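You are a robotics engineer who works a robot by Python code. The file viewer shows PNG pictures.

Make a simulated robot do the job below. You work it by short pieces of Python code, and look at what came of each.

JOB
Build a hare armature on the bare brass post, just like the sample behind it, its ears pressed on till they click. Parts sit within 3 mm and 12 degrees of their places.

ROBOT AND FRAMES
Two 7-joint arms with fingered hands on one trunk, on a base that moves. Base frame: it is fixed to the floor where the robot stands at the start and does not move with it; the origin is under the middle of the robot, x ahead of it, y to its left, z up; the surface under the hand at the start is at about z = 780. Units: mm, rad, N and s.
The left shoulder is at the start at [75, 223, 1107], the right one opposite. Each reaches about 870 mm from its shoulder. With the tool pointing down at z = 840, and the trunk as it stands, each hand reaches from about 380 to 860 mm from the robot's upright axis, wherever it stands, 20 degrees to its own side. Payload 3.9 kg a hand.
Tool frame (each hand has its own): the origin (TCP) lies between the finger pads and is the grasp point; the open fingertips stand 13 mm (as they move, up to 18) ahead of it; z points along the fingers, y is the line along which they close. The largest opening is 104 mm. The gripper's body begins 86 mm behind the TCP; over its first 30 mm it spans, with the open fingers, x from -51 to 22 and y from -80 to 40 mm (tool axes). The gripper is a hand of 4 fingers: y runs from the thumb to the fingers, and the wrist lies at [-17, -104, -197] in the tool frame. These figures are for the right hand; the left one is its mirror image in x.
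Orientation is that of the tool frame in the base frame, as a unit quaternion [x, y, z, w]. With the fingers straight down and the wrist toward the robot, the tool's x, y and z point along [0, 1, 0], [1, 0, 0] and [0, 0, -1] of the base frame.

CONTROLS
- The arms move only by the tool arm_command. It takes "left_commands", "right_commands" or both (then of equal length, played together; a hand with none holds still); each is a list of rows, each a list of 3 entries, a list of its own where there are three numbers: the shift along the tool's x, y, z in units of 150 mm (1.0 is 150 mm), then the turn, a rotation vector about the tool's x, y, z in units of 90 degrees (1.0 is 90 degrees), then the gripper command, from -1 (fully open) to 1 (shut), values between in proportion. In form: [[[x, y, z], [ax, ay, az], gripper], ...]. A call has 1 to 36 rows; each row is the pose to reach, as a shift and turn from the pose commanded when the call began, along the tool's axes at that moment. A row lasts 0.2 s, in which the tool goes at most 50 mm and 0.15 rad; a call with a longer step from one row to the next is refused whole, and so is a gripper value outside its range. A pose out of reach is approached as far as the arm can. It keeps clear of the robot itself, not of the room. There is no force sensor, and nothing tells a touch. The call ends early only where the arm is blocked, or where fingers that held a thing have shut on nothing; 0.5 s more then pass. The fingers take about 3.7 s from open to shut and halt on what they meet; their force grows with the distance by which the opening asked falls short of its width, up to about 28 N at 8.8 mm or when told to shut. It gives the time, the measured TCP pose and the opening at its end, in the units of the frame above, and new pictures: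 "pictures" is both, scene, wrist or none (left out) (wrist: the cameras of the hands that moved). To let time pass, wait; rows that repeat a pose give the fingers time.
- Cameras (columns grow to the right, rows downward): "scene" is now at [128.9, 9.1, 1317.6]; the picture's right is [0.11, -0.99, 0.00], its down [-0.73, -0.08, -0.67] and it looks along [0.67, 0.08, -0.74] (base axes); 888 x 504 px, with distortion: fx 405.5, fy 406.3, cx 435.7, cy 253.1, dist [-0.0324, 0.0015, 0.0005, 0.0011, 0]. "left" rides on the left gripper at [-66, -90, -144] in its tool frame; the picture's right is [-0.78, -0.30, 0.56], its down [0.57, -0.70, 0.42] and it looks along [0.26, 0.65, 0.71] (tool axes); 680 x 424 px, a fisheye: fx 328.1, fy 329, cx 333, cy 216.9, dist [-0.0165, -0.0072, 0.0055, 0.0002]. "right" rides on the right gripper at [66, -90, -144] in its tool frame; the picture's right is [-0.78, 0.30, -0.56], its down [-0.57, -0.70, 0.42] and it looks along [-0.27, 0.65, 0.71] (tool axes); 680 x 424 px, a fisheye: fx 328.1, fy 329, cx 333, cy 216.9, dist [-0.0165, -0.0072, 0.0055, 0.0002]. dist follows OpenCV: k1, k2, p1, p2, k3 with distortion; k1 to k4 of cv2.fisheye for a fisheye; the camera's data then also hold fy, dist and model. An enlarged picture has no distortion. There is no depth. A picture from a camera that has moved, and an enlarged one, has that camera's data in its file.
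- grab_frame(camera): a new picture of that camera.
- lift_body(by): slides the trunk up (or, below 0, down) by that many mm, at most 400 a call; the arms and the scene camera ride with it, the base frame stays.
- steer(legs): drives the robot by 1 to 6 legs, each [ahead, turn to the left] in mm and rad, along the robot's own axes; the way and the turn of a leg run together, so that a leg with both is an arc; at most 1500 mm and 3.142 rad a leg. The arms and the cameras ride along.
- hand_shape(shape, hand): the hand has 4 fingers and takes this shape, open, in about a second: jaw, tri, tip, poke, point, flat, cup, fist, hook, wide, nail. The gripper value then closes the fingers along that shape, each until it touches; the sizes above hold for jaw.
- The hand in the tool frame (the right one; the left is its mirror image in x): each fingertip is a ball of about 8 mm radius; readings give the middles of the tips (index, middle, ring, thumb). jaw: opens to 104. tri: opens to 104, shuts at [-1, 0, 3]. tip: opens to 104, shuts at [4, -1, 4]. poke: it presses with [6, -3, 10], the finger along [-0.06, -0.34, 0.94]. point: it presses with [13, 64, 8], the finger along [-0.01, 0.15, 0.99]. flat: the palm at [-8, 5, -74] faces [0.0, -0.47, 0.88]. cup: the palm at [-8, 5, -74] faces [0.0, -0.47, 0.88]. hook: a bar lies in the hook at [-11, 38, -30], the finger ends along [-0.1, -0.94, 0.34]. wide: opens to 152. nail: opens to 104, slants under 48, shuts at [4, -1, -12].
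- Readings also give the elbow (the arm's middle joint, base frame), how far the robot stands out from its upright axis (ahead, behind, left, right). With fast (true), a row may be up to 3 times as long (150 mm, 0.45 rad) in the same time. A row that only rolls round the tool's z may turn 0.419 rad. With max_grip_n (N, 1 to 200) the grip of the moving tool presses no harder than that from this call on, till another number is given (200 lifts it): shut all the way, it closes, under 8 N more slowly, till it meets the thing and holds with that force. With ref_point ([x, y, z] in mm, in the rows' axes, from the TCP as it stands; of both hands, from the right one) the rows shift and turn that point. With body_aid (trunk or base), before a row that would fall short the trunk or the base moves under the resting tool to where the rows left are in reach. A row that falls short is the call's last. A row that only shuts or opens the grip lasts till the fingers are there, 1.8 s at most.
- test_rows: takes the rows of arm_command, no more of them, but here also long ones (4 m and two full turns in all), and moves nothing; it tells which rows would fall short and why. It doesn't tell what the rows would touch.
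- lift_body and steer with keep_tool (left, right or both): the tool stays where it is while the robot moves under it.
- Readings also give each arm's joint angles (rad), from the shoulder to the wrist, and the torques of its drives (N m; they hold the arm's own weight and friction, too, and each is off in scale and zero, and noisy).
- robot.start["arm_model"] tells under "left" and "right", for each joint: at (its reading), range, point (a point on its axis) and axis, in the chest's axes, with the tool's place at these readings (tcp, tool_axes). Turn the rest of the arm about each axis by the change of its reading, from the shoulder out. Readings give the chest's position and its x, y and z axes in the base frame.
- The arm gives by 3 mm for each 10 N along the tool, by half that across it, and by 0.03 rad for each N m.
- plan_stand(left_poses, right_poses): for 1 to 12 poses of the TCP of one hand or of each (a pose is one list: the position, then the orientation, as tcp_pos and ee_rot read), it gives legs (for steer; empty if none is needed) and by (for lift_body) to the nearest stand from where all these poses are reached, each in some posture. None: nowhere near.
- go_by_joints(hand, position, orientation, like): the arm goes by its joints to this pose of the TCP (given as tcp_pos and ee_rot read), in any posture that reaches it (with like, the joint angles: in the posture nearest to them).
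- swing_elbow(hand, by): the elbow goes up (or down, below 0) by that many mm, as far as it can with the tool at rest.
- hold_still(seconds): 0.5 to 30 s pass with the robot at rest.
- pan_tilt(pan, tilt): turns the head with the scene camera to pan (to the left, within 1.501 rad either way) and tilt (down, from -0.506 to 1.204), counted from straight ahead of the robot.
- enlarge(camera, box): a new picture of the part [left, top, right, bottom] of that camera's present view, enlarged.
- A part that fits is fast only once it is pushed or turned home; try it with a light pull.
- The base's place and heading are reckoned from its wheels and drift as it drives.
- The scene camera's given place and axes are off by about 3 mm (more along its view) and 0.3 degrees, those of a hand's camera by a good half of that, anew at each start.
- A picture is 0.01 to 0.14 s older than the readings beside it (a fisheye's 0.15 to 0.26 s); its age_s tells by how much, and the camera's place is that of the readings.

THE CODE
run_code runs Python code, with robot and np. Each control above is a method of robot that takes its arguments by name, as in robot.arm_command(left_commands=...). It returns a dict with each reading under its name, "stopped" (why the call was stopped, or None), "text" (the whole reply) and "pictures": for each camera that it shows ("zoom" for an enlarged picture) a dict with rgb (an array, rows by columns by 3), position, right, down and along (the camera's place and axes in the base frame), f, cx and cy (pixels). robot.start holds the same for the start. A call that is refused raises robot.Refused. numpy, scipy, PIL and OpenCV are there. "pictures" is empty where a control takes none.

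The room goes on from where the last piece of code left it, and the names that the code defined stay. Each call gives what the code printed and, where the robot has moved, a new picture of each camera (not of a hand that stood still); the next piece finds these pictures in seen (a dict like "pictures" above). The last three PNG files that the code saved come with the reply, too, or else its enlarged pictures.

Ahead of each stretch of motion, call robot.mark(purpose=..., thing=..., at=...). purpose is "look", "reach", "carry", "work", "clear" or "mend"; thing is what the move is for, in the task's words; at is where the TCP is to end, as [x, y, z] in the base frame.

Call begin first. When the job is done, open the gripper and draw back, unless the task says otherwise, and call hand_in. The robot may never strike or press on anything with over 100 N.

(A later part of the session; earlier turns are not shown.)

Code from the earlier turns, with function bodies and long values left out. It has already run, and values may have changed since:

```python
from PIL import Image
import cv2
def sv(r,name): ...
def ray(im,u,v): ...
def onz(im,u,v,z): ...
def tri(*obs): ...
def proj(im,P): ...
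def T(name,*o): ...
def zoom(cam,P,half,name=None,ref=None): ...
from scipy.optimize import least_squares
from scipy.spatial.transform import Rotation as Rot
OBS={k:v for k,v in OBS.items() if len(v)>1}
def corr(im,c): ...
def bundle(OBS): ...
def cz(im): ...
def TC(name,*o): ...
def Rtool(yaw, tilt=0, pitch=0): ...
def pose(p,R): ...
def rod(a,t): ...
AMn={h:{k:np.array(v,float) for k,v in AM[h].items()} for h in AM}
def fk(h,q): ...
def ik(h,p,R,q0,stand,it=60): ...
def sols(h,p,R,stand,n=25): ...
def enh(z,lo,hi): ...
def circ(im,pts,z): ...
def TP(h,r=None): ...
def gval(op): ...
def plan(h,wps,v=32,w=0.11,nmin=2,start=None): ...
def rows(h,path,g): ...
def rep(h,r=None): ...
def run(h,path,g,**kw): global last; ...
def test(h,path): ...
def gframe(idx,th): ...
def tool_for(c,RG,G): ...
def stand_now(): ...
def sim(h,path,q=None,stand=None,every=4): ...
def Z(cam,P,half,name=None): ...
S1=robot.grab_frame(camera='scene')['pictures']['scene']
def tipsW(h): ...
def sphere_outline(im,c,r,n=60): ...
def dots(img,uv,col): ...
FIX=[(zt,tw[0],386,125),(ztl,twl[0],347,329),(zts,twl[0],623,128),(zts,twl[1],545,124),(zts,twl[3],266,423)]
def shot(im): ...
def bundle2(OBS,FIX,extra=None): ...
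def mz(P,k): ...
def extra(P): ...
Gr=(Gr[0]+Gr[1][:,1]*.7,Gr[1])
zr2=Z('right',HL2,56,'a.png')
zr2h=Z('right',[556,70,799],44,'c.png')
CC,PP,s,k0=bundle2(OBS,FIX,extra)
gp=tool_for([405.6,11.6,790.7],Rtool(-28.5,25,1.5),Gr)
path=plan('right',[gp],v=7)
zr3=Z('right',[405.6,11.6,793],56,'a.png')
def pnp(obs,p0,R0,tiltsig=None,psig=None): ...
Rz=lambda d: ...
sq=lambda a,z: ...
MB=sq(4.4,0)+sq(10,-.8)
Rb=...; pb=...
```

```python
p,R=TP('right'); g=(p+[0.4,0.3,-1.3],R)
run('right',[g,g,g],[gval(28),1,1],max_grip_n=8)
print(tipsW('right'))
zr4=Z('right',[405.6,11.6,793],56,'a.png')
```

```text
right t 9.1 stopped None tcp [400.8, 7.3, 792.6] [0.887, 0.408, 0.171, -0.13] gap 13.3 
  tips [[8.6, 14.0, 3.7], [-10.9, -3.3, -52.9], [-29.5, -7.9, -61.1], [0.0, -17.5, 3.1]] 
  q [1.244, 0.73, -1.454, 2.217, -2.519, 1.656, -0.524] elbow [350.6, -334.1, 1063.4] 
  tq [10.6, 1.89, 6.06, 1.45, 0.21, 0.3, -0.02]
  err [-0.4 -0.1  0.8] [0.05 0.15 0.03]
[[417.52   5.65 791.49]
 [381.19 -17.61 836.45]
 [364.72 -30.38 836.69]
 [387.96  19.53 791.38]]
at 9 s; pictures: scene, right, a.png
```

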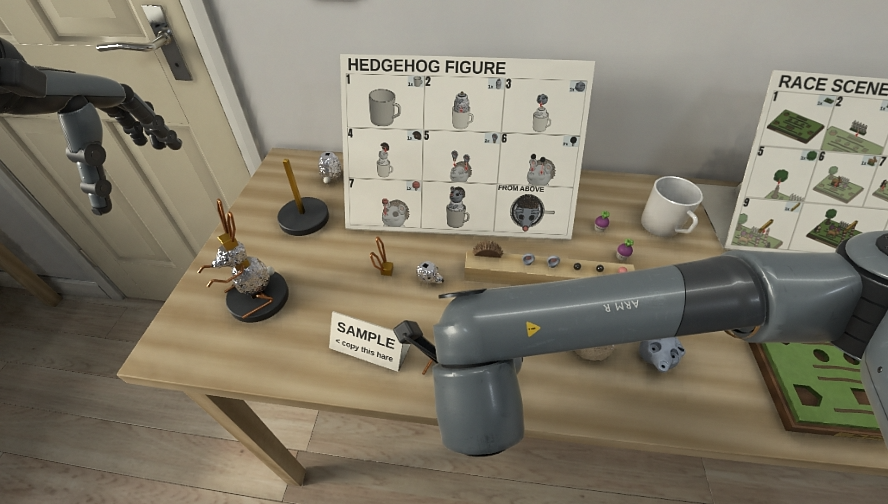

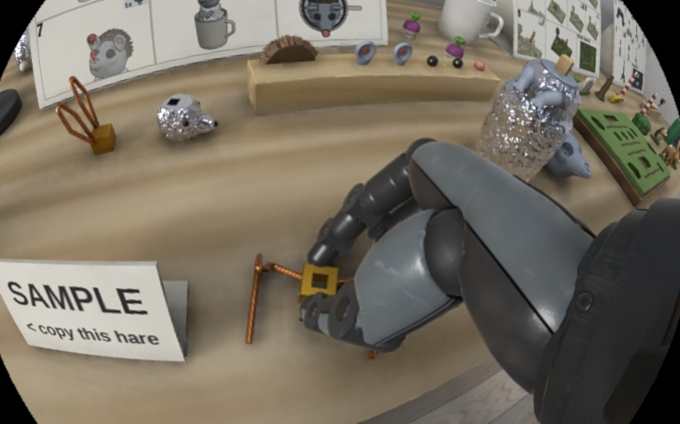

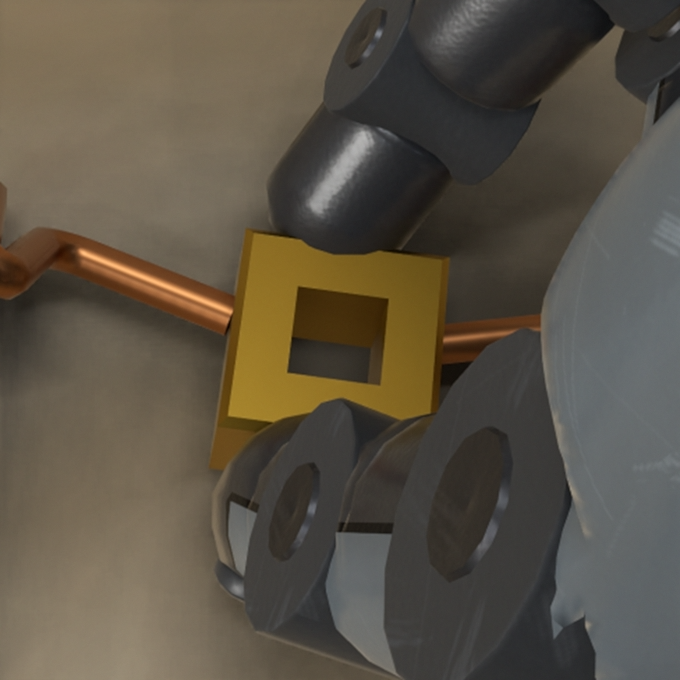

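```python
robot.mark(purpose='carry',thing='hind legs',at=[672,327,807])
p,R=TP('right'); HLgrasp=(p,R)
path=[(p+[0,0,4],R),(p+[0,0,12],R)]+plan('right',[(p+[2,3,70],R),(p+[15,45,160],Rz(12)@R)],v=26,start=(p+[0,0,12],R))
run('right',path,1)
p5,R5=TP('right')
zr5=Z('right',p5+R5@Gr[0],56,'a.png'); zr5w=Z('right',p5+R5@(Gr[0]+[0,-8,0]),85,'b.png')
```

```text
right t 11.8 stopped None tcp [417.8, 51.0, 951.9] [0.841, 0.496, 0.159, -0.148] gap 14.7 
  tips [[8.6, 14.0, 3.7], [-11.0, -2.2, -56.7], [-30.9, -4.0, -64.1], [-0.4, -15.9, 3.3]] 
  q [1.487, 0.798, -1.141, 2.194, -2.119, 1.656, -0.843] elbow [359.0, -329.3, 1150.1] 
  tq [11.66, 3.66, 7.99, -1.14, -0.21, -0.15, 0.09]
  err [ 2.  -1.3 -0.7] [ 0.24 -0.13 -0.35]
at 12 s; pictures: scene, right, a.png, b.png
```

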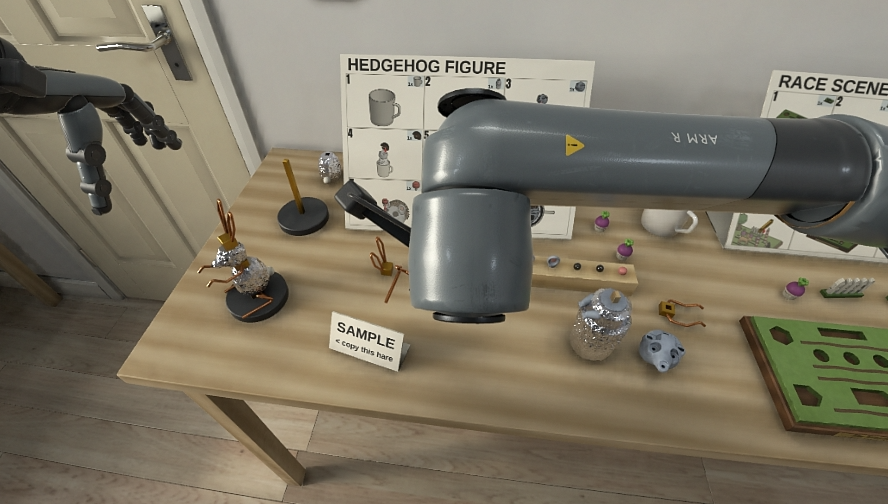

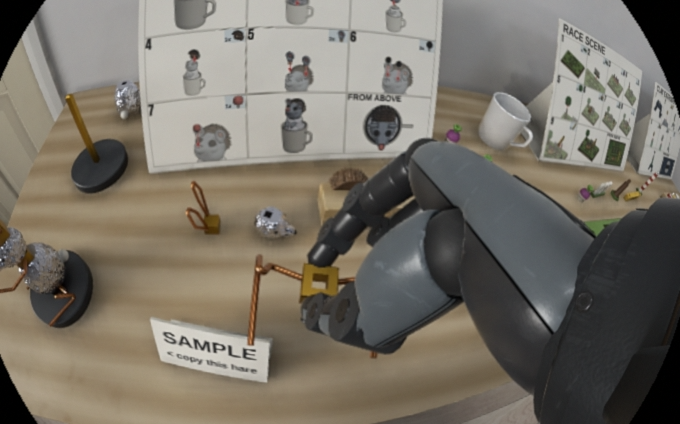

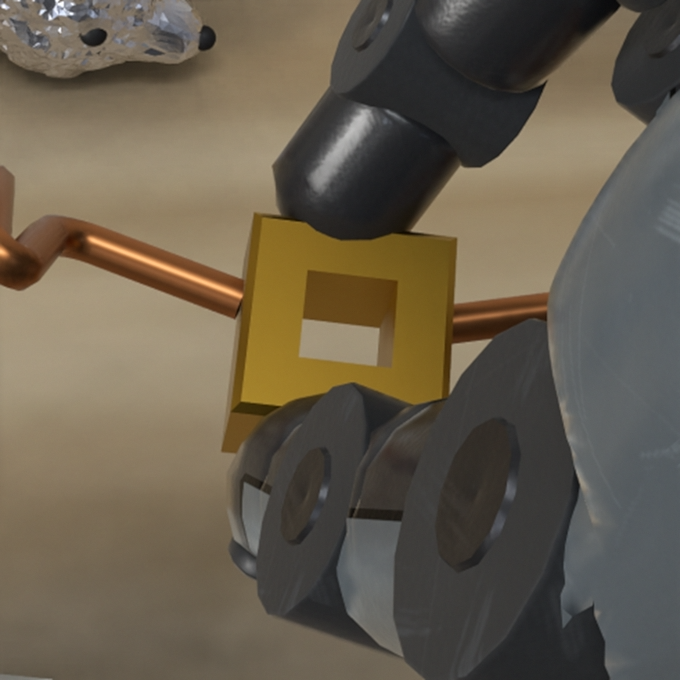

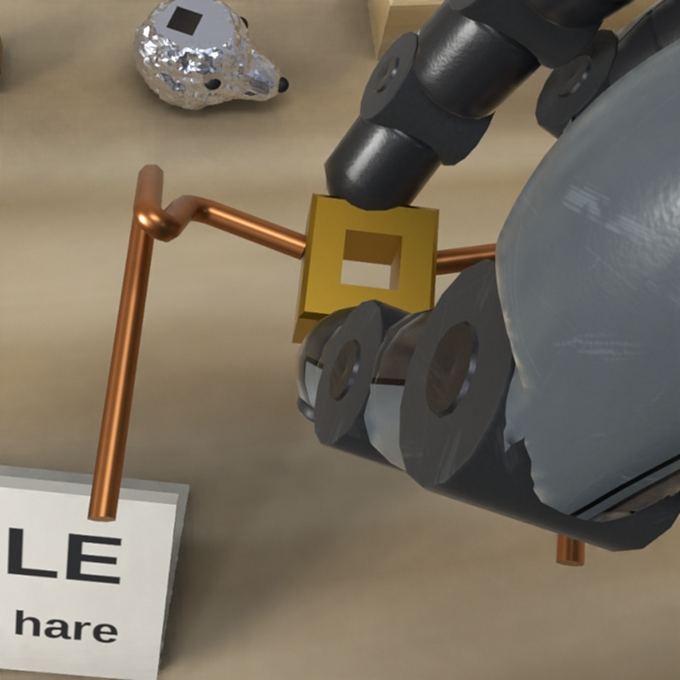

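```python
robot.mark(purpose='look',thing='room between the robot and the table',at=[float(v) for v in p5])
last=robot.pan_tilt(pan=0.3,tilt=1.204); S2=last['pictures']['scene'];S2['cam']='scene'
img=cv2.resize(S2['rgb'],None,fx=1.5,fy=1.5,interpolation=cv2.INTER_CUBIC)
for x in (50,100,150,200,329):
    dots(img,1.5*proj(cz(S2),[[x,y,780] for y in range(-300,301,20)]),(255,0,0) if x!=100 else (0,255,0))
Image.fromarray(img).save('a.png'); print(S2['position'])
```

```text
[ 103.7   16.7 1291.7]
at 13 s; pictures: scene, a.png
```

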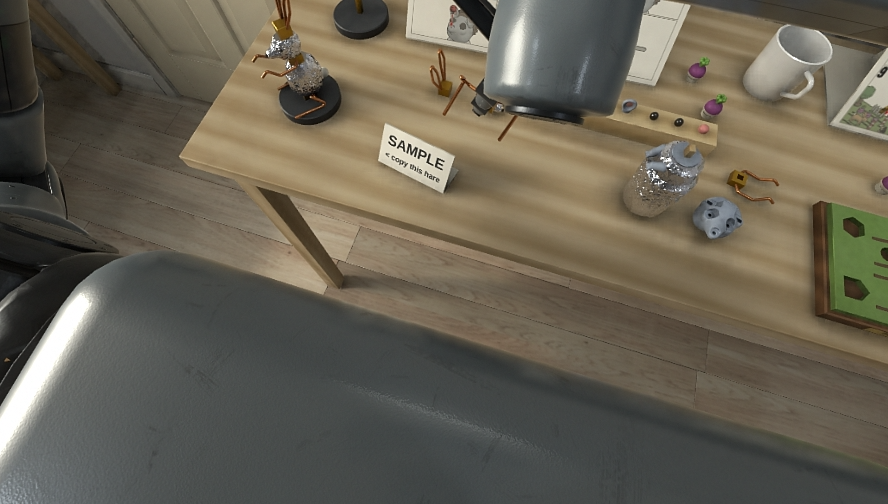

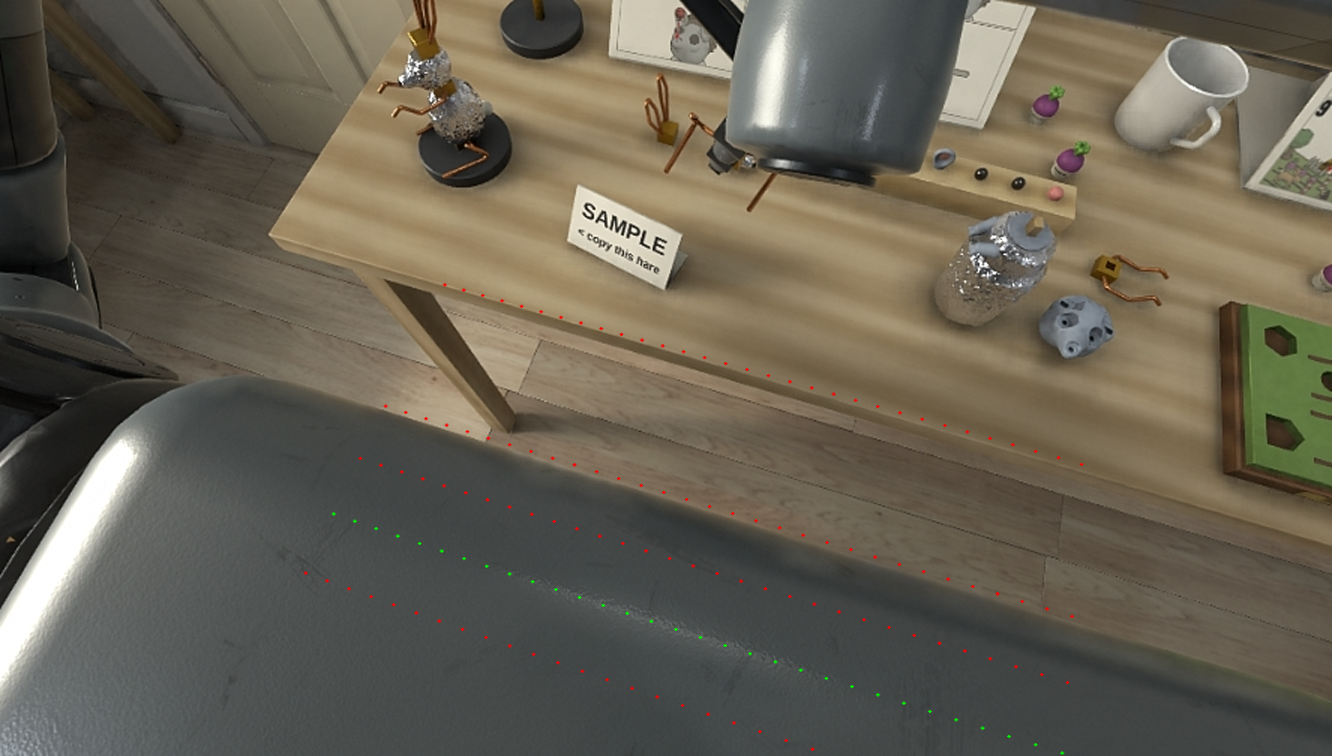

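```python
def spheres(h,q,stand,op=20,shape='tip'):
    x,y,th,z=stand; Rb=rod([0,0,1],th); p,R,pts,ax=fk(h,q); o=np.array([x,y,z])
    p=Rb@p+o;R=Rb@R;pts=pts@Rb.T+o;ax=ax@Rb.T; m=1 if h=='right' else -1; S=[]
    def cap(a,b,r,n,tag):
        for t in np.linspace(0,1,n): S.append((a+(b-a)*t,r,tag))
    W=lambda v:p+R@(np.array(v,float)*[m,1,1])
    cap(pts[1],pts[3],58,8,'upper'); cap(pts[3]-ax[3]*35,pts[3]+ax[3]*35,58,3,'elbow'); cap(pts[3],pts[5],48,10,'fore')
    cap(pts[5]-ax[5]*45,pts[5]+ax[5]*45,45,4,'wrist'); cap(pts[5],W([-17,-52,-128]),40,4,'flange')
    S.append((W([69,-97,-152]),22,'cam')); cap(W([60,-92,-148]),W([10,-65,-135]),10,4,'bracket')
    for xx in (10,-10,-32):
        cap(W([xx,-35,-112]),W([xx,33,-80]),15,5,'palm')
    cap(W([2,-15,-85]),W([1,-25-op*.1,-45]),16,4,'thenar'); cap(W([1,-25-op*.1,-45]),W([0,-9-op/2,3]),10,5,'thumb')
    cap(W([11,35,-78]),W([10,36+op*.2,-38]),10,4,'index'); cap(W([10,36+op*.2,-38]),W([9,8+op/2,4]),8.5,5,'index')
    for i,xx in enumerate((-11,-32)):
        cap(W([xx,33,-80]),W([xx,35+op*.2*(shape!='tip'),-38]),10,4,'fing')
        cap(W([xx,35+op*.2*(shape!='tip'),-38]),W([xx,8+op/2,4]) if (shape=='jaw' or (shape=='tri' and i==0)) else W([xx,-3,-45]),9,4,'fing')
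    return S
S3=seen['scene'] if False else None
img=S2['rgb'].copy()
for h in ('right','left'):
    for c,r,t in spheres(h,np.array(last[h+'_joint angles']),stand_now()):
        if (c-S2['position'])@S2['along']>r+20: 
            uv=sphere_outline(cz(S2),c,r,30); uv=uv[(np.abs(uv)<2000).all(1)]; dots(img,uv,(255,0,0))
Image.fromarray(img).save('a.png')
img=S1['rgb'].copy()
for c,r,t in spheres('right',np.array([1.03, 1.025, -1.187, 2.342, -2.534, 1.58, -0.841]),stand_now(),36):
    if (c-S1['position'])@S1['along']>r+20: 
        uv=sphere_outline(cz(S1),c,r,30); uv=uv[(np.abs(uv)<2000).all(1)]; dots(img,uv,(255,0,0))
Image.fromarray(img).save('b.png')
print(fk('right',np.array([1.03, 1.025, -1.187, 2.342, -2.534, 1.58, -0.841]))[3])
```

```text
[[ 0.   -0.96  0.3 ]
 [-0.51 -0.25 -0.82]
 [ 0.64 -0.75 -0.17]
 [ 0.26  0.    0.96]
 [ 0.07  1.   -0.02]
 [-0.77  0.04 -0.64]
 [ 0.64 -0.07 -0.77]]
at 13 s; pictures: a.png, b.png
```

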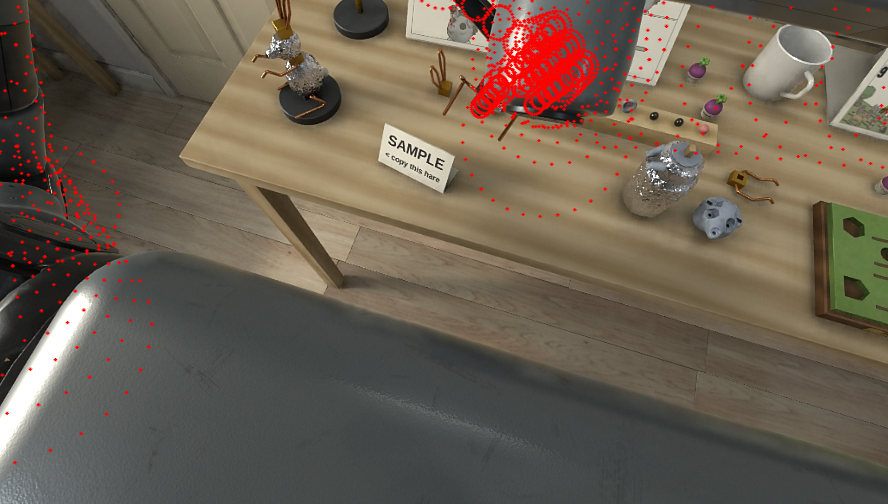

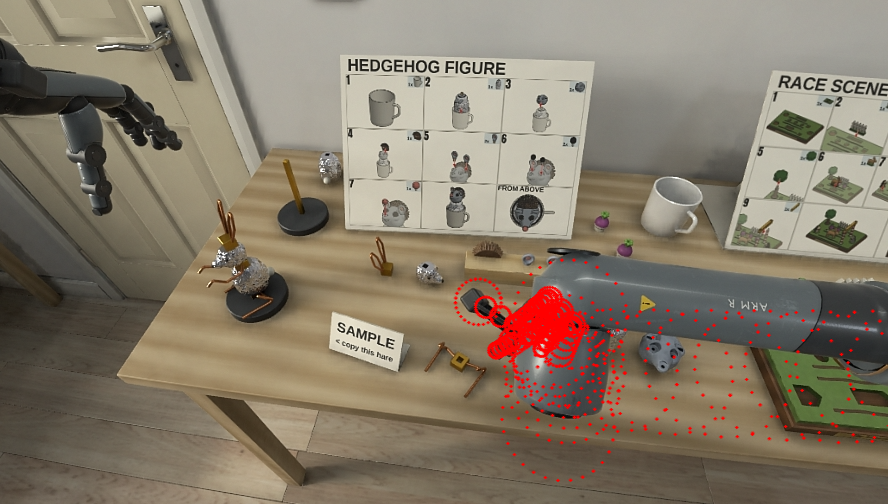

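```python
from scipy.spatial import cKDTree
_sph=spheres
def spheres(h,q,stand,op=20,shape='tip'):
    S=[s for s in _sph(h,q,stand,op,shape) if s[2] not in('fore','wrist')]
    x,y,th,z=stand; Rb=rod([0,0,1],th); p,R,pts,ax=fk(h,q); pts=pts@Rb.T+[x,y,z]; a=(Rb@ax[5])*(-1 if h=='right' else 1)
    def cap(A,B,r,n,tag):
        for t in np.linspace(0,1,n): S.append((A+(B-A)*t,r,tag))
    cap(pts[5]-a*15,pts[5]+a*60,42,4,'wrist'); cap(pts[5]+a*55,pts[4]+a*45,36,8,'fore'); cap(pts[3],pts[4]+a*20,52,4,'fore')
    return S
img=S1['rgb'].copy()
for c,r,t in spheres('right',np.array([1.03, 1.025, -1.187, 2.342, -2.534, 1.58, -0.841]),stand_now(),36):
    if (c-S1['position'])@S1['along']>r+20 and t in('fore','wrist','elbow'): 
        uv=sphere_outline(cz(S1),c,r,30); uv=uv[(np.abs(uv)<2000).all(1)]; dots(img,uv,(255,0,0))
Image.fromarray(img).save('b.png')
def quad(a,b,c,n=40,m=40): a,b,c=map(np.array,(a,b,c)); return np.array([a+(b-a)*u+(c-a)*v for u in np.linspace(0,1,n) for v in np.linspace(0,1,m)])
def cyl(x,y,r,z0,z1): return np.array([[x+rr*np.cos(t),y+rr*np.sin(t),z] for t in np.linspace(0,6.28,24) for z in np.linspace(z0,z1,12) for rr in (r,r/2,0)])
OB={'card':np.r_[quad([654,244,783],[674,-178,783],[800,250,1046],60,60),quad([800,250,1046],[820,-172,1046],[850,252,783],30,40)],
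'wall':quad([935,-400,700],[935,900,700],[935,-400,1500],90,60),'handle':cyl(900,720,60,990,1020),
'sample':np.r_[cyl(485,343,32,783,925),cyl(496,333,25,925,973),cyl(450,372,25,865,885),cyl(485,343,55,783,820)],
'hedge':np.r_[cyl(455,-183,40,783,870),cyl(455,-180,28,870,902),cyl(445,-277,38,783,835)],
'strip':np.r_[quad([560,13,820],[563,-268,820],[595,13,820]),quad([563,-268,783],[563,-268,820],[598,-268,783],8,8),cyl(577,-30,25,820,840)],
'scard':quad([437,193,839],[414,87,839],[404,201,783],20,10),'mug':cyl(730,-355,50,783,880),'board':quad([535,-425,800],[350,-425,800],[535,-700,800])}
TR={k:cKDTree(v) for k,v in OB.items()}
def chk(h,path,q=None,stand=None,op=20,shape='tip',lim=45,tag=''):
    q=np.array(last[h+'_joint angles']) if q is None else q; stand=stand or stand_now(); lo,hi=AMn[h]['range'].T
    best={};em=0;mm=(9,0,0)
    for i,(p,R) in enumerate(path):
        q,e,pts=ik(h,p,R,q,stand); em=max(em,e); mg=np.minimum(q-lo,hi-q); mm=min(mm,(round(mg.min(),2),int(mg.argmin())+1,i))
        S=spheres(h,q,stand,op,shape); C=np.array([s[0] for s in S]); r=np.array([s[1] for s in S])
        for k,t in TR.items():
            d=t.query(C)[0]-r; j=d.argmin()
            if d[j]<best.get(k,(lim,))[0]: best[k]=(round(d[j]),S[j][2],i)
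    print(tag,'n',len(path),'err %.3f'%em,'margin',mm,'q',q,'elb',pts[3].round(),'wr',pts[5].round(),best); return q
POST=np.array([675.5,331.4,919])
for st in ([185,4,0,1105],[185,4,0,1160]):
    print(st); dlt=np.array([st[0],0,st[3]-1105])
    a=tool_for(POST+[0,0,18],Rtool(-1,25,1.5),Gr); b=tool_for([*POST[:2],809],Rtool(-1,25,1.5),Gr)
    q=chk('right',plan('right',[a],start=(p5+dlt,R5)),stand=st,tag='HL top'); q=chk('right',plan('right',[b],start=a),q,stand=st,tag='HL bot')
    pl,Rl=TP('left')
    for ps,ti,pi in ((-115,0,-15),(-100,0,-15),(-115,0,0),(-40,-20,-15),(-60,-20,-15),(-50,-20,0),(-70,-15,-10)):
        print(' body',ps,ti,pi); R1=Rtool(ps,ti,pi); B=np.array([810,316,811.])
        q=chk('left',plan('left',[(B+[-30,90,200],R1),(B+[0,15,70],R1),(B,R1)],start=(pl+dlt,Rl)),stand=st,op=70,shape='tri',tag='   pick')
        q=chk('left',plan('left',[(B+[-5,20,70],R1),([745,390,950],Rz(50)@R1),([690,370,965],Rz(120)@R1),(POST+[3,0,40],Rz(178)@R1)],start=(B,R1)),q,stand=st,op=48,shape='tri',tag='   carry')
        q=chk('left',plan('left',[([679,331,840],Rz(178)@R1)],start=(POST+[3,0,40],Rz(178)@R1)),q,stand=st,op=48,shape='tri',tag='   down')
```

```text
347. 1106.] wr [ 869.  404. 1008.] {'sample': (33, 'elbow', 11), 'wall': (20, 'wrist', 27), 'card': (7, 'palm', 27)}
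   carry n 33 err 0.000 margin (np.float64(0.07), 4, 26) q [ 1.72  1.67 -1.74  2.38  1.19 -1.63  2.15] elb [ 362.  482. 1217.] wr [ 616.  246. 1156.] {'card': (9, 'palm', 0), 'wall': (21, 'wrist', 0)}
   down n 6 err 0.000 margin (np.float64(0.13), 4, 0) q [ 1.51  1.53 -1.89  2.32  0.92 -1.46  2.35] elb [ 398.  477. 1185.] wr [ 617.  246. 1037.] {'card': (44, 'cam', 5), 'sample': (39, 'fore', 5)}
 body -40 -20 -15
   pick n 17 err 0.000 margin (np.float64(0.12), 6, 0) q [ 0.42  0.58  0.16  1.43  1.31 -1.4  -0.54] elb [403. 378. 902.] wr [740. 468. 958.] {'sample': (-43, 'elbow', 14), 'card': (24, 'index', 16)}
   carry n 33 err 0.135 margin (np.float64(0.03), 2, 29) q [ 0.87 -0.37  0.63  1.44 -1.72 -1.98  1.78] elb [468. 106. 935.] wr [ 749.  205. 1102.] {'card': (-16, 'wrist', 32), 'sample': (-43, 'elbow', 1), 'scard': (-30, 'elbow', 26)}
   down n 6 err 0.134 margin (np.float64(0.03), 2, 0) q [ 0.61 -0.37  0.47  1.35 -1.49 -1.98  2.07] elb [424. 116. 890.] wr [746. 191. 980.] {'card': (-39, 'wrist', 4), 'scard': (-23, 'elbow', 5)}
 body -60 -20 -15
   pick n 19 err 0.000 margin (np.float64(0.06), 6, 10) q [ 0.67  0.63  0.08  1.04  1.46 -1.64 -0.89] elb [460. 375. 951.] wr [796. 483. 958.] {'sample': (-54, 'elbow', 18), 'card': (21, 'index', 18)}
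   carry n 33 err 0.001 margin (np.float64(0.03), 6, 23) q [ 0.61 -0.35  0.25  1.69 -1.55 -1.98  1.54] elb [425. 115. 891.] wr [ 687.  164. 1106.] {'card': (31, 'index', 0), 'sample': (-52, 'elbow', 0), 'scard': (-29, 'elbow', 29)}
   down n 6 err 0.000 margin (np.float64(0.03), 2, 1) q [ 0.37 -0.37  0.18  1.6  -1.41 -1.87  1.83] elb [372. 119. 860.] wr [687. 163. 987.] {'card': (-19, 'cam', 5), 'scard': (-32, 'fore', 5)}
 body -50 -20 0
   pick n 18 err 0.000 margin (np.float64(0.07), 6, 9) q [ 0.69  0.68 -0.08  1.14  1.36 -1.6  -0.65] elb [462. 382. 959.] wr [806. 449. 990.] {'sample': (-47, 'elbow', 17), 'card': (18, 'index', 17), 'wall': (45, 'palm', 17)}
   carry n 33 err 0.284 margin (np.float64(0.03), 6, 21) q [ 1.54  1.47 -1.48  2.05  1.47 -1.98  2.97] elb [ 416.  465. 1197.] wr [ 702.  261. 1164.] {'card': (24, 'index', 0), 'sample': (-47, 'elbow', 0)}
   down n 6 err 0.301 margin (np.float64(0.03), 7, 0) q [ 0.63  1.22 -0.83  2.03  0.91 -1.98  2.97] elb [ 396.  476. 1036.] wr [ 681.  269. 1020.] {'sample': (-7, 'fore', 5)}
 body -70 -15 -10
   pick n 21 err 0.000 margin (np.float64(0.03), 6, 11) q [ 0.78  0.71 -0.15  0.95  1.56 -1.66 -1.06] elb [478. 381. 983.] wr [821. 466. 976.] {'sample': (-55, 'elbow', 20), 'card': (17, 'index', 20)}
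   carry n 33 err 0.091 margin (np.float64(0.03), 6, 26) q [ 1.76  1.39 -1.77  2.19  1.42 -1.98  2.97] elb [ 432.  445. 1223.] wr [ 671.  201. 1135.] {'card': (23, 'index', 0), 'sample': (-54, 'elbow', 0)}
   down n 6 err 0.128 margin (np.float64(0.03), 7, 0) q [ 1.09  1.28 -1.38  2.1   1.03 -1.98  2.97] elb [ 441.  461. 1105.] wr [ 673.  212. 1013.] {'card': (-14, 'cam', 5), 'sample': (26, 'fore', 5)}
[185, 4, 0, 1160]
HL top n 12 err 0.001 margin (np.float64(0.33), 4, 0) q [ 1.59 -0.04 -1.24  1.09 -2.28  1.27 -1.25] elb [ 538.  -91. 1158.] wr [ 567.  250. 1119.] {'card': (40, 'fing', 10)}
HL bot n 6 err 0.000 margin (np.float64(0.23), 2, 5) q [ 1.41 -0.17 -1.4   0.91 -2.42  1.07 -1.18] elb [ 517.  -73. 1098.] wr [567. 250. 991.] {'card': (-4, 'palm', 5), 'sample': (35, 'wrist', 5)}
 body -115 0 -15
   pick n 28 err 0.161 margin (np.float64(0.03), 5, 18) q [ 1.15  0.56 -0.47  0.26  1.56 -1.95 -2.1 ] elb [ 511.  352. 1065.] wr [ 848.  435. 1001.] {'sample': (43, 'elbow', 11), 'wall': (19, 'wrist', 23), 'card': (21, 'fing', 24)}
   carry n 33 err 1.120 margin (np.float64(0.03), 3, 25) q [ 1.48  0.58 -2.54  0.06  2.83 -1.39  0.71] elb [ 555.  296. 1148.] wr [ 865.  456. 1155.] {'card': (30, 'palm', 0), 'wall': (-14, 'cam', 32)}
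   down n 6 err 1.118 margin (np.float64(0.03), 3, 0) q [ 1.23  0.49 -2.54  0.06  2.83 -1.1   0.75] elb [ 537.  294. 1071.] wr [839. 451. 994.] {'wall': (-14, 'cam', 0), 'sample': (32, 'elbow', 5)}
 body -100 0 -15
   pick n 26 err 0.051 margin (np.float64(0.03), 4, 24) q [ 1.21  0.54 -0.37  0.06  1.53 -1.79 -2.05] elb [ 521.  340. 1074.] wr [840. 460. 982.] {'sample': (37, 'elbow', 12), 'wall': (31, 'wrist', 24), 'card': (5, 'fing', 24)}
   carry n 33 err 0.336 margin (np.float64(0.03), 2, 22) q [ 2.17 -0.37  2.54  1.76 -2.38 -0.67  0.91] elb [ 481.   25. 1250.] wr [ 688.  286. 1164.] {'card': (10, 'fing', 0), 'wall': (31, 'wrist', 0), 'sample': (34, 'elbow', 1)}
   down n 6 err 0.370 margin (np.float64(0.03), 3, 0) q [ 1.85 -0.37  2.54  1.58 -2.39 -0.56  1.12] elb [ 509.   48. 1175.] wr [ 707.  291. 1032.] {'card': (1, 'wrist', 5)}
 body -115 0 0
   pick n 28 err 0.001 margin (np.float64(0.03), 6, 12) q [ 1.17  0.58 -0.82  0.36  1.73 -1.74 -2.06] elb [ 543.  306. 1102.] wr [ 869.  403. 1008.] {'wall': (17, 'wrist', 27), 'card': (7, 'palm', 27), 'sample': (44, 'elbow', 26)}
   carry n 33 err 0.931 margin (np.float64(0.03), 3, 25) q [ 1.5   0.55 -2.54  0.06  2.83 -1.55  0.79] elb [ 557.  287. 1151.] wr [ 872.  437. 1161.] {'card': (9, 'palm', 0), 'wall': (-19, 'cam', 32)}
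   down n 6 err 0.929 margin (np.float64(0.03), 3, 0) q [ 1.26  0.47 -2.54  0.06  2.83 -1.28  0.82] elb [ 542.  285. 1078.] wr [ 851.  432. 1008.] {'wall': (-19, 'cam', 0), 'sample': (39, 'elbow', 5)}
 body -40 -20 -15
   pick n 17 err 0.000 margin (np.float64(0.12), 6, 0) q [ 0.41  0.54  0.14  1.31  1.3  -1.34 -0.66] elb [402. 368. 949.] wr [740. 468. 958.] {'sample': (-27, 'fore', 16), 'card': (24, 'index', 16)}
   carry n 33 err 0.122 margin (np.float64(0.03), 2, 30) q [ 0.73 -0.37  0.55  1.42 -1.61 -1.98  1.91] elb [445. 112. 964.] wr [ 747.  200. 1099.] {'card': (-11, 'wrist', 32), 'sample': (-25, 'fore', 0), 'scard': (16, 'fore', 25)}
   down n 6 err 0.118 margin (np.float64(0.03), 2, 0) q [ 0.55 -0.37  0.44  1.27 -1.41 -1.98  2.22] elb [411. 119. 936.] wr [744. 181. 984.] {'card': (-40, 'wrist', 3), 'scard': (25, 'elbow', 5)}
 body -60 -20 -15
   pick n 19 err 0.001 margin (np.float64(0.11), 6, 0) q [ 0.69  0.59  0.06  0.87  1.43 -1.58 -1.03] elb [ 467.  363. 1004.] wr [796. 483. 958.] {'sample': (-43, 'elbow', 17), 'card': (21, 'index', 18)}
   carry n 33 err 0.000 margin (np.float64(0.03), 6, 26) q [ 0.47 -0.32  0.16  1.66 -1.43 -1.98  1.68] elb [399. 129. 924.] wr [ 687.  164. 1106.] {'card': (31, 'index', 0), 'sample': (-42, 'elbow', 0), 'scard': (16, 'fore', 28)}
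   down n 6 err 0.000 margin (np.float64(0.04), 6, 0) q [ 0.29 -0.35  0.16  1.51 -1.35 -1.82  1.97] elb [357. 126. 906.] wr [687. 163. 987.] {'card': (-19, 'cam', 5), 'scard': (0, 'fore', 5)}
 body -50 -20 0
   pick n 18 err 0.000 margin (np.float64(0.11), 6, 0) q [ 0.68  0.63 -0.11  1.02  1.33 -1.53 -0.76] elb [ 463.  370. 1005.] wr [806. 449. 990.] {'sample': (-45, 'elbow', 17), 'card': (18, 'index', 17), 'wall': (45, 'palm', 17)}
   carry n 33 err 0.029 margin (np.float64(0.03), 2, 31) q [ 0.55 -0.37  0.3   1.74 -1.32 -1.98  1.73] elb [411. 115. 937.] wr [ 677.  202. 1134.] {'card': (24, 'index', 0), 'sample': (-44, 'elbow', 0), 'scard': (18, 'elbow', 28)}
   down n 6 err 0.022 margin (np.float64(0.03), 2, 0) q [ 0.32 -0.37  0.22  1.63 -1.17 -1.85  2.  ] elb [362. 121. 910.] wr [ 678.  198. 1019.] {'scard': (16, 'fore', 5), 'card': (7, 'cam', 5)}
 body -70 -15 -10
   pick n 21 err 0.001 margin (np.float64(0.04), 6, 12) q [ 0.81  0.6  -0.07  0.76  1.41 -1.64 -1.21] elb [ 490.  356. 1029.] wr [821. 466. 976.] {'sample': (-21, 'elbow', 19), 'card': (17, 'index', 20)}
   carry n 33 err 0.001 margin (np.float64(0.03), 6, 25) q [ 0.43 -0.26  0.1   1.79 -1.26 -1.98  1.47] elb [393. 146. 915.] wr [ 662.  182. 1124.] {'card': (23, 'index', 0), 'sample': (-22, 'elbow', 3), 'scard': (18, 'elbow', 32)}
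   down n 6 err 0.000 margin (np.float64(0.04), 6, 0) q [ 0.22 -0.3   0.07  1.66 -1.19 -1.78  1.74] elb [341. 141. 895.] wr [ 663.  182. 1005.] {'scard': (-4, 'fore', 5), 'card': (-4, 'cam', 5)}
at 13 s; pictures: b.png
```

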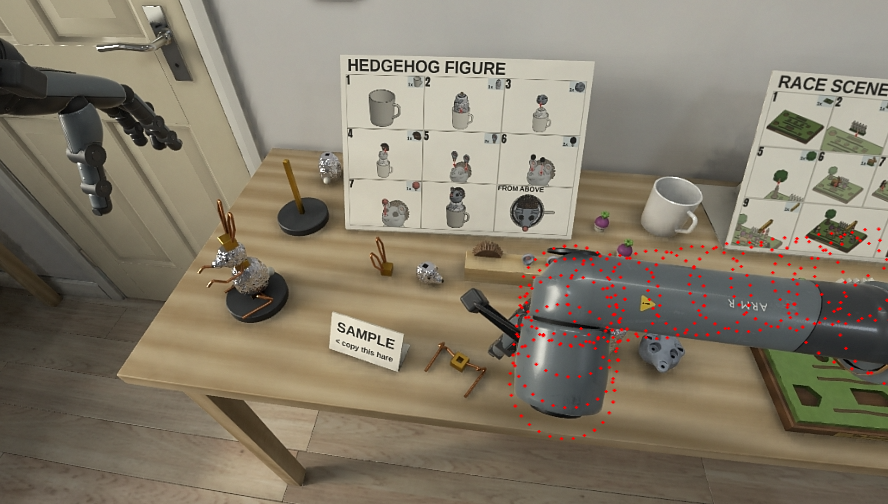

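```python
st=[185,4,0,1105]; dlt=np.array([185,0,0])
a=tool_for(POST+[0,0,18],Rtool(-1,25,1.5),Gr)
q=chk('right',plan('right',[a],start=(p5+dlt,R5)),stand=st,tag='HL top')
for z in (880,860,845,830,809): q=chk('right',[tool_for([*POST[:2],z],Rtool(-3.5,25,1.5),Gr)],q,stand=st,tag='HL %d'%z)
for ps,ti,pi in ((-115,0,15),(-125,0,15),(-105,0,15),(-120,10,10),(-100,-15,15)):
    print(' body',ps,ti,pi); R1=Rtool(ps,ti,pi); B=np.array([810,316,811.])
    q=chk('left',plan('left',[(B+[-30,90,200],R1),(B+[0,25,70],R1),(B,R1)],start=(pl+dlt,Rl)),stand=st,op=66,shape='tri',tag='   pick')
    q=chk('left',plan('left',[(B+[-5,25,70],R1),([745,390,950],Rz(50)@R1),([690,370,965],Rz(120)@R1),(POST+[3,0,40],Rz(178)@R1)],start=(B,R1)),q,stand=st,op=48,shape='tri',tag='   carry')
    q=chk('left',plan('left',[([679,331,860],Rz(178)@R1)],start=(POST+[3,0,40],Rz(178)@R1)),q,stand=st,op=48,shape='tri',tag='   down')
zr5c=Z('right',[700,280,860],62,'a.png'); zl5c=Z('left',[735,262,930],100,'b.png')
for z,n in ((zr5c,'a'),(zl5c,'b')):
    img=z['rgb'].copy(); dots(img,proj(cz(z),np.linspace([654,244,783],[800,250,1046],30)),(255,0,0)); Image.fromarray(img).save(n+'.png')
```

```text
HL top n 11 err 0.001 margin (np.float64(0.33), 4, 0) q [ 1.67 -0.01 -1.18  1.11 -2.21  1.33 -1.29] elb [ 540.  -92. 1130.] wr [ 567.  250. 1119.] {'card': (39, 'fing', 9)}
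HL 880 n 1 err 0.000 margin (np.float64(0.34), 2, 0) q [ 1.61 -0.06 -1.25  1.08 -2.28  1.29 -1.2 ] elb [ 536.  -85. 1105.] wr [ 564.  254. 1062.] {'card': (22, 'fing', 0)}
HL 860 n 1 err 0.000 margin (np.float64(0.33), 2, 0) q [ 1.58 -0.07 -1.28  1.06 -2.3   1.26 -1.18] elb [ 534.  -84. 1096.] wr [ 564.  255. 1042.] {'card': (16, 'palm', 0)}
HL 845 n 1 err 0.001 margin (np.float64(0.32), 2, 0) q [ 1.56 -0.09 -1.3   1.05 -2.32  1.24 -1.17] elb [ 533.  -82. 1089.] wr [ 564.  254. 1027.] {'card': (9, 'palm', 0), 'sample': (42, 'wrist', 0)}
HL 830 n 1 err 0.001 margin (np.float64(0.3), 2, 0) q [ 1.54 -0.1  -1.32  1.03 -2.33  1.22 -1.17] elb [ 531.  -80. 1082.] wr [ 564.  254. 1012.] {'card': (3, 'palm', 0), 'sample': (35, 'wrist', 0)}
HL 809 n 1 err 0.000 margin (np.float64(0.28), 2, 0) q [ 1.51 -0.12 -1.35  1.   -2.35  1.19 -1.15] elb [ 527.  -78. 1072.] wr [564. 255. 991.] {'card': (-4, 'palm', 0), 'sample': (29, 'wrist', 0)}
 body -115 0 15
   pick n 28 err 0.001 margin (np.float64(0.03), 6, 12) q [ 1.03  0.91 -0.87  1.15  1.69 -1.62 -1.62] elb [ 497.  397. 1051.] wr [ 846.  354. 1028.] {'sample': (-4, 'elbow', 27), 'card': (0, 'palm', 26), 'wall': (41, 'wrist', 24)}
   carry n 33 err 0.000 margin (np.float64(0.26), 4, 29) q [ 0.86  1.62 -0.73  2.24  1.38 -1.71  1.95] elb [ 355.  500. 1152.] wr [ 641.  294. 1176.] {'card': (0, 'palm', 0), 'wall': (42, 'wrist', 0), 'sample': (0, 'elbow', 0)}
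   down n 6 err 0.000 margin (np.float64(0.26), 4, 1) q [ 0.72  1.54 -0.87  2.24  1.14 -1.56  2.02] elb [ 359.  501. 1117.] wr [ 641.  294. 1077.] {'card': (45, 'cam', 5)}
 body -125 0 15
   pick n 29 err 0.000 margin (np.float64(0.03), 6, 11) q [ 1.14  0.93 -1.05  1.11  1.8  -1.61 -1.8 ] elb [ 506.  393. 1073.] wr [ 852.  347. 1028.] {'card': (6, 'palm', 28), 'wall': (36, 'wrist', 28), 'sample': (14, 'elbow', 28)}
   carry n 33 err 0.000 margin (np.float64(0.24), 4, 29) q [ 1.07  1.71 -0.97  2.27  1.4  -1.55  1.79] elb [ 342.  498. 1180.] wr [ 635.  302. 1176.] {'card': (8, 'palm', 0), 'wall': (36, 'wrist', 0), 'sample': (18, 'elbow', 0)}
   down n 6 err 0.000 margin (np.float64(0.23), 4, 1) q [ 0.91  1.63 -1.1   2.26  1.16 -1.4   1.88] elb [ 354.  501. 1148.] wr [ 635.  301. 1077.] {}
 body -105 0 15
   pick n 26 err 0.001 margin (np.float64(0.03), 6, 12) q [ 0.95  0.89 -0.73  1.19  1.59 -1.61 -1.45] elb [ 489.  400. 1033.] wr [ 839.  360. 1028.] {'sample': (-17, 'elbow', 25), 'card': (-7, 'palm', 25)}
   carry n 33 err 0.000 margin (np.float64(0.12), 6, 32) q [ 0.74  1.49 -0.56  2.21  1.33 -1.89  2.11] elb [ 370.  498. 1118.] wr [ 648.  288. 1176.] {'card': (-6, 'palm', 0), 'sample': (-14, 'elbow', 0)}
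   down n 6 err 0.000 margin (np.float64(0.13), 6, 0) q [ 0.6   1.42 -0.71  2.21  1.11 -1.72  2.15] elb [ 365.  498. 1083.] wr [ 648.  288. 1077.] {'card': (34, 'cam', 5)}
 body -120 10 10
   pick n 28 err 0.001 margin (np.float64(0.03), 6, 14) q [ 0.88  0.93 -0.65  1.22  1.68 -1.61 -1.79] elb [ 475.  413. 1027.] wr [ 827.  386. 1022.] {'sample': (-8, 'elbow', 27), 'card': (16, 'palm', 27)}
   carry n 33 err 0.001 margin (np.float64(0.03), 6, 31) q [ 0.86  1.42 -0.71  2.19  1.23 -1.98  1.82] elb [ 394.  488. 1114.] wr [ 659.  263. 1170.] {'card': (16, 'palm', 0), 'sample': (-5, 'elbow', 0)}
   down n 6 err 0.000 margin (np.float64(0.04), 6, 0) q [ 0.73  1.36 -0.85  2.17  1.03 -1.82  1.88] elb [ 390.  488. 1080.] wr [ 660.  262. 1071.] {'card': (29, 'cam', 5), 'sample': (41, 'fore', 5)}
 body -100 -15 15
   pick n 26 err 0.001 margin (np.float64(0.03), 6, 8) q [ 1.38  0.69 -1.49  0.58  2.14 -1.65 -1.57] elb [ 549.  315. 1097.] wr [ 890.  353. 1016.] {'wall': (2, 'wrist', 23), 'card': (-5, 'palm', 25), 'sample': (36, 'elbow', 25)}
   carry n 33 err 0.000 margin (np.float64(0.09), 4, 30) q [ 1.62  1.86 -1.63  2.43  1.29 -1.39  2.36] elb [ 310.  496. 1211.] wr [ 597.  298. 1164.] {'card': (-4, 'palm', 0), 'wall': (3, 'wrist', 0), 'sample': (40, 'elbow', 0)}
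   down n 6 err 0.000 margin (np.float64(0.08), 4, 0) q [ 1.44  1.75 -1.78  2.4   1.01 -1.22  2.52] elb [ 337.  497. 1192.] wr [ 598.  297. 1065.] {'sample': (44, 'wrist', 5)}
at 13 s; pictures: a.png, b.png
```

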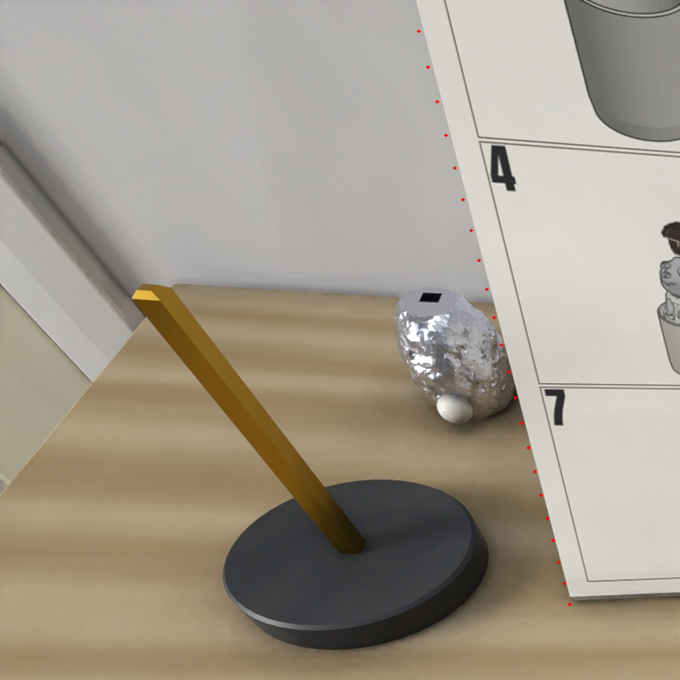

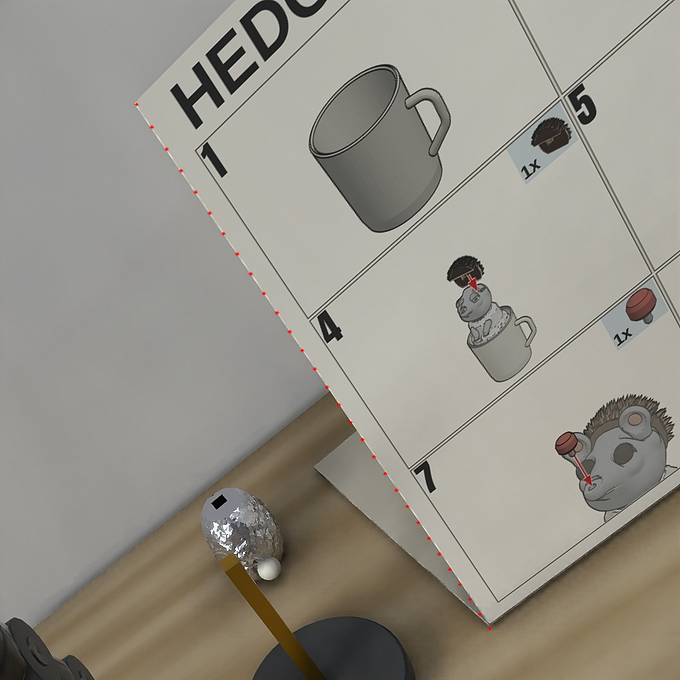

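```python
OB['card']=np.r_[quad([654,243.5,785],[674,-178,785],[800,249,1046],60,60),quad([802,150,1046],[820,-100,1046],[852,152,783],30,40),quad([654,244,785],[674,-178,785],[848,252,785],20,20)];TR['card']=cKDTree(OB['card'])
Gl=gframe([-8.6,14,3.7],[0.2,-16.5,3.2]); Gr=gframe([8.6,14,3.7],[-0.2,-16.5,3.2])
for zc_ in (1170,1220):
    st=[185,4,0,zc_]; dlt=np.array([185,0,zc_-1105]); print('=====',st)
    a=tool_for(POST+[0,0,18],Rtool(-1,25,1.5),Gr)
    q=chk('right',plan('right',[a],start=(p5+dlt,R5)),stand=st,tag='HL top')
    qr=chk('right',[tool_for([*POST[:2],845],Rtool(-1,25,1.5),Gr)],q,stand=st,tag='HL low')
    f=tool_for([531,-310,791],Rtool(78,0,1.5),Gr)
    qr=chk('right',plan('right',[([560,50,1000],Rtool(20,10)),(f[0]+[0,0,170],f[1]),f],start=a),q,stand=st,tag='FL pick')
    for ps,ti,pi in ((-120,0,15),(-115,0,20)):
        print(' body',ps,ti,pi); R1=Rtool(ps,ti,pi); B=np.array([810,316,811.])
        q=chk('left',plan('left',[(B+[-30,90,200],R1),(B+[0,25,70],R1),(B,R1)],start=(pl+dlt,Rl)),stand=st,op=66,shape='tri',tag='   pick')
        q=chk('left',plan('left',[(B+[-5,25,70],R1),([745,390,950],Rz(50)@R1),([690,370,965],Rz(120)@R1),(POST+[3,0,40],Rz(178)@R1)],start=(B,R1)),q,stand=st,op=48,shape='tri',tag='   carry')
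        e=(POST+[3,0,40],Rz(178)@R1)
    H=np.array([557,75,798.]);R1=Rtool(-26,0,0)
    q=chk('left',plan('left',[([620,330,1060],Rtool(20)),(H+[0,30,230],R1),(H,R1)],start=e),q,stand=st,op=45,shape='tri',tag=' head pick')
    q=chk('left',plan('left',[(H+[0,0,160],R1),(POST+[0,0,25],Rtool(-91))],start=(H,R1)),q,stand=st,op=32,shape='tri',tag=' head place')
    E=np.array([563,144,793.]);R1=Rtool(-3,20,0)
    q=chk('left',plan('left',[(E+[20,20,190],R1),(E,R1)],start=(POST+[0,0,40],Rtool(-91))),q,stand=st,op=30,tag=' ears pick')
    q=chk('left',plan('left',[(E+[20,20,160],R1),(POST+[0,0,25],Rz(-88)@R1)],start=(E,R1)),q,stand=st,op=18,tag=' ears place')
```

```text
===== [185, 4, 0, 1170]
HL top n 12 err 0.001 margin (np.float64(0.33), 2, 11) q [ 1.58 -0.07 -1.24  1.04 -2.27  1.29 -1.22] elb [ 534.  -83. 1163.] wr [ 571.  256. 1123.] {'card': (40, 'fing', 10)}
HL low n 1 err 0.000 margin (np.float64(0.24), 2, 0) q [ 1.45 -0.16 -1.35  0.92 -2.36  1.15 -1.18] elb [ 520.  -72. 1120.] wr [ 571.  256. 1031.] {'card': (6, 'palm', 0)}
FL pick n 29 err 0.375 margin (np.float64(0.03), 2, 20) q [-0.93  2.36  0.18  2.03 -2.83 -0.36 -2.09] elb [ 369. -440. 1311.] wr [ 501. -409.  992.] {'card': (42, 'fing', 0), 'strip': (11, 'fing', 28), 'hedge': (42, 'thenar', 28)}
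 body -120 0 15
   pick n 29 err 0.000 margin (np.float64(0.03), 6, 13) q [ 0.93  0.75 -0.74  1.01  1.48 -1.63 -1.79] elb [ 500.  369. 1072.] wr [ 849.  351. 1028.] {'wall': (39, 'wrist', 25), 'card': (17, 'wrist', 28), 'sample': (9, 'elbow', 28)}
   carry n 33 err 0.000 margin (np.float64(0.26), 6, 3) q [ 0.46  1.39 -0.46  2.23  1.09 -1.75  1.84] elb [ 353.  500. 1134.] wr [ 638.  298. 1176.] {'card': (20, 'wrist', 0), 'wall': (40, 'wrist', 0), 'sample': (12, 'elbow', 0)}
 body -115 0 20
   pick n 28 err 0.000 margin (np.float64(0.03), 6, 14) q [ 0.85  0.74 -0.66  1.13  1.34 -1.62 -1.65] elb [ 488.  374. 1055.] wr [ 838.  337. 1031.] {'sample': (-6, 'elbow', 27), 'card': (-3, 'wrist', 27)}
   carry n 33 err 0.000 margin (np.float64(0.03), 6, 32) q [ 0.36  1.11 -0.25  2.16  0.98 -1.98  1.77] elb [ 362.  475. 1059.] wr [ 649.  311. 1179.] {'card': (0, 'wrist', 0), 'sample': (-3, 'elbow', 0)}
 head pick n 26 err 0.348 margin (np.float64(0.03), 4, 6) q [-0.57 -0.22 -0.63  2.32 -0.27 -1.29 -0.3 ] elb [132. 138. 919.] wr [470. 136. 995.] {'sample': (-19, 'elbow', 16), 'strip': (27, 'index', 25)}
 head place n 19 err 0.144 margin (np.float64(0.03), 4, 4) q [ 0.34  0.76  0.18  1.83  1.53 -1.98 -1.05] elb [376. 421. 988.] wr [ 694.  436. 1141.] {'strip': (31, 'index', 0), 'sample': (2, 'fore', 14)}
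 ears pick n 23 err 0.087 margin (np.float64(0.03), 2, 12) q [-0.51 -0.02 -0.71  2.19 -0.82 -1.28  0.27] elb [135. 193. 905.] wr [456.  98. 983.] {'sample': (27, 'fore', 7)}
 ears place n 22 err 0.169 margin (np.float64(0.03), 4, 8) q [ 0.22  0.46  0.39  2.07  1.25 -1.98 -1.31] elb [349. 362. 930.] wr [ 626.  437. 1134.] {'sample': (0, 'fore', 19)}
===== [185, 4, 0, 1220]
HL top n 12 err 0.001 margin (np.float64(0.28), 2, 11) q [ 1.5  -0.12 -1.29  0.99 -2.34  1.22 -1.2 ] elb [ 528.  -79. 1187.] wr [ 571.  256. 1123.] {'card': (41, 'fing', 11)}
HL low n 1 err 0.000 margin (np.float64(0.17), 2, 0) q [ 1.37 -0.23 -1.4   0.8  -2.42  1.06 -1.18] elb [ 505.  -62. 1145.] wr [ 571.  256. 1031.] {'card': (6, 'palm', 0)}
FL pick n 29 err 0.172 margin (np.float64(0.03), 2, 19) q [-1.12  2.54  0.19  1.9  -2.36 -0.44 -2.51] elb [ 414. -414. 1348.] wr [ 496. -406. 1014.] {'card': (42, 'fing', 0), 'strip': (23, 'index', 27), 'hedge': (41, 'index', 28)}
 body -120 0 15
   pick n 29 err 0.000 margin (np.float64(0.03), 6, 15) q [ 0.89  0.61 -0.64  0.84  1.32 -1.61 -1.9 ] elb [ 504.  339. 1096.] wr [ 849.  351. 1028.] {'wall': (40, 'wrist', 25), 'card': (16, 'fore', 28), 'sample': (37, 'elbow', 28)}
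   carry n 33 err 0.000 margin (np.float64(0.03), 6, 32) q [ 0.24  0.87 -0.25  2.15  0.59 -1.97  1.56] elb [ 346.  440. 1043.] wr [ 638.  298. 1176.] {'card': (20, 'fore', 0), 'wall': (42, 'wrist', 1), 'sample': (38, 'elbow', 0)}
 body -115 0 20
   pick n 28 err 0.000 margin (np.float64(0.03), 6, 17) q [ 0.8   0.61 -0.57  0.98  1.18 -1.59 -1.74] elb [ 489.  346. 1079.] wr [ 838.  337. 1031.] {'card': (-2, 'wrist', 27), 'sample': (21, 'elbow', 27)}
   carry n 33 err 0.000 margin (np.float64(0.03), 6, 28) q [ 0.26  0.92 -0.24  2.12  0.74 -1.98  1.67] elb [ 351.  448. 1055.] wr [ 649.  312. 1179.] {'card': (1, 'wrist', 0), 'sample': (23, 'elbow', 0)}
 head pick n 26 err 0.514 margin (np.float64(0.03), 4, 6) q [-0.61 -0.23 -0.57  2.2  -0.23 -1.13 -0.35] elb [125. 135. 974.] wr [470. 136. 995.] {'strip': (27, 'index', 25)}
 head place n 19 err 0.021 margin (np.float64(0.03), 2, 5) q [ 0.3   0.64  0.18  1.79  1.38 -1.98 -1.16] elb [ 368.  398. 1012.] wr [ 694.  436. 1141.] {'strip': (31, 'index', 0), 'sample': (21, 'fore', 15)}
 ears pick n 23 err 0.000 margin (np.float64(0.03), 4, 7) q [-0.55 -0.04 -0.66  2.06 -0.84 -1.13  0.33] elb [125. 189. 960.] wr [456.  98. 983.] {'sample': (45, 'elbow', 0)}
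 ears place n 22 err 0.001 margin (np.float64(0.03), 2, 11) q [ 0.19  0.33  0.39  2.03  1.09 -1.98 -1.46] elb [340. 327. 960.] wr [ 626.  437. 1134.] {'sample': (12, 'fore', 20)}
at 13 s; pictures: none, as the robot has not moved
```

```python
robot.mark(purpose='carry',thing='hind legs',at=[672,327,940])
last=robot.lift_body(by=100); print(last['stopped'],last['chest position'])
last=robot.steer(legs=[[183,0]]); print(last['text'])
last=robot.pan_tilt(pan=0.55,tilt=0.85)
```

```text
None [0.9, -0.8, 1206.2]
time_s: 16.9
left_tcp_pos: [642.8, 392.8, 1148.4]
left_ee_rot: [0.707, 0.707, 0.0, 0.0]
left_finger_gap: 103.9
left_shape: jaw
left_fingertips: [[-11.7, 59.3, 2.1], [10.6, 60.9, 3.4], [35.5, 59.6, 0.1], [0.4, -60.1, 0.6]]
left_joint angles: [0.234, 0.972, 0.461, 2.29, 1.093, -1.904, 0.433]
left_joint torques: [8.6, 10.4, 5.71, 1.97, -0.75, 0.7, 0.02]
left_elbow: [331.4, 463.6, 1063.9]
right_tcp_pos: [597.0, 52.9, 1052.6]
right_ee_rot: [0.841, 0.496, 0.159, -0.147]
right_finger_gap: 14.9
right_shape: tip
right_fingertips: [[8.6, 14.0, 3.7], [-11.0, -2.2, -56.7], [-30.9, -4.0, -64.1], [-0.2, -17.3, 3.0]]
right_joint angles: [1.48, 0.794, -1.138, 2.194, -2.126, 1.66, -0.843]
right_joint torques: [12.29, 2.81, 8.04, -1.05, -0.07, -0.04, 0.09]
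right_elbow: [537.1, -331.4, 1243.7]
trunk travel left (down, up): [-659.0, 281.0]
robot x, y, heading: [178.9, 1.0, 0.001]
stands out: [539.0, 235.0, 544.0, 390.0]
chest position: [179.0, 0.7, 1204.5]
chest axes: [[1.0, 0.0002, 0.0006], [-0.0002, 1.0, -0.0001], [-0.0006, 0.0001, 1.0]]
head pan, tilt: [0.3, 1.201]
at 18 s; pictures: scene, right, left
```

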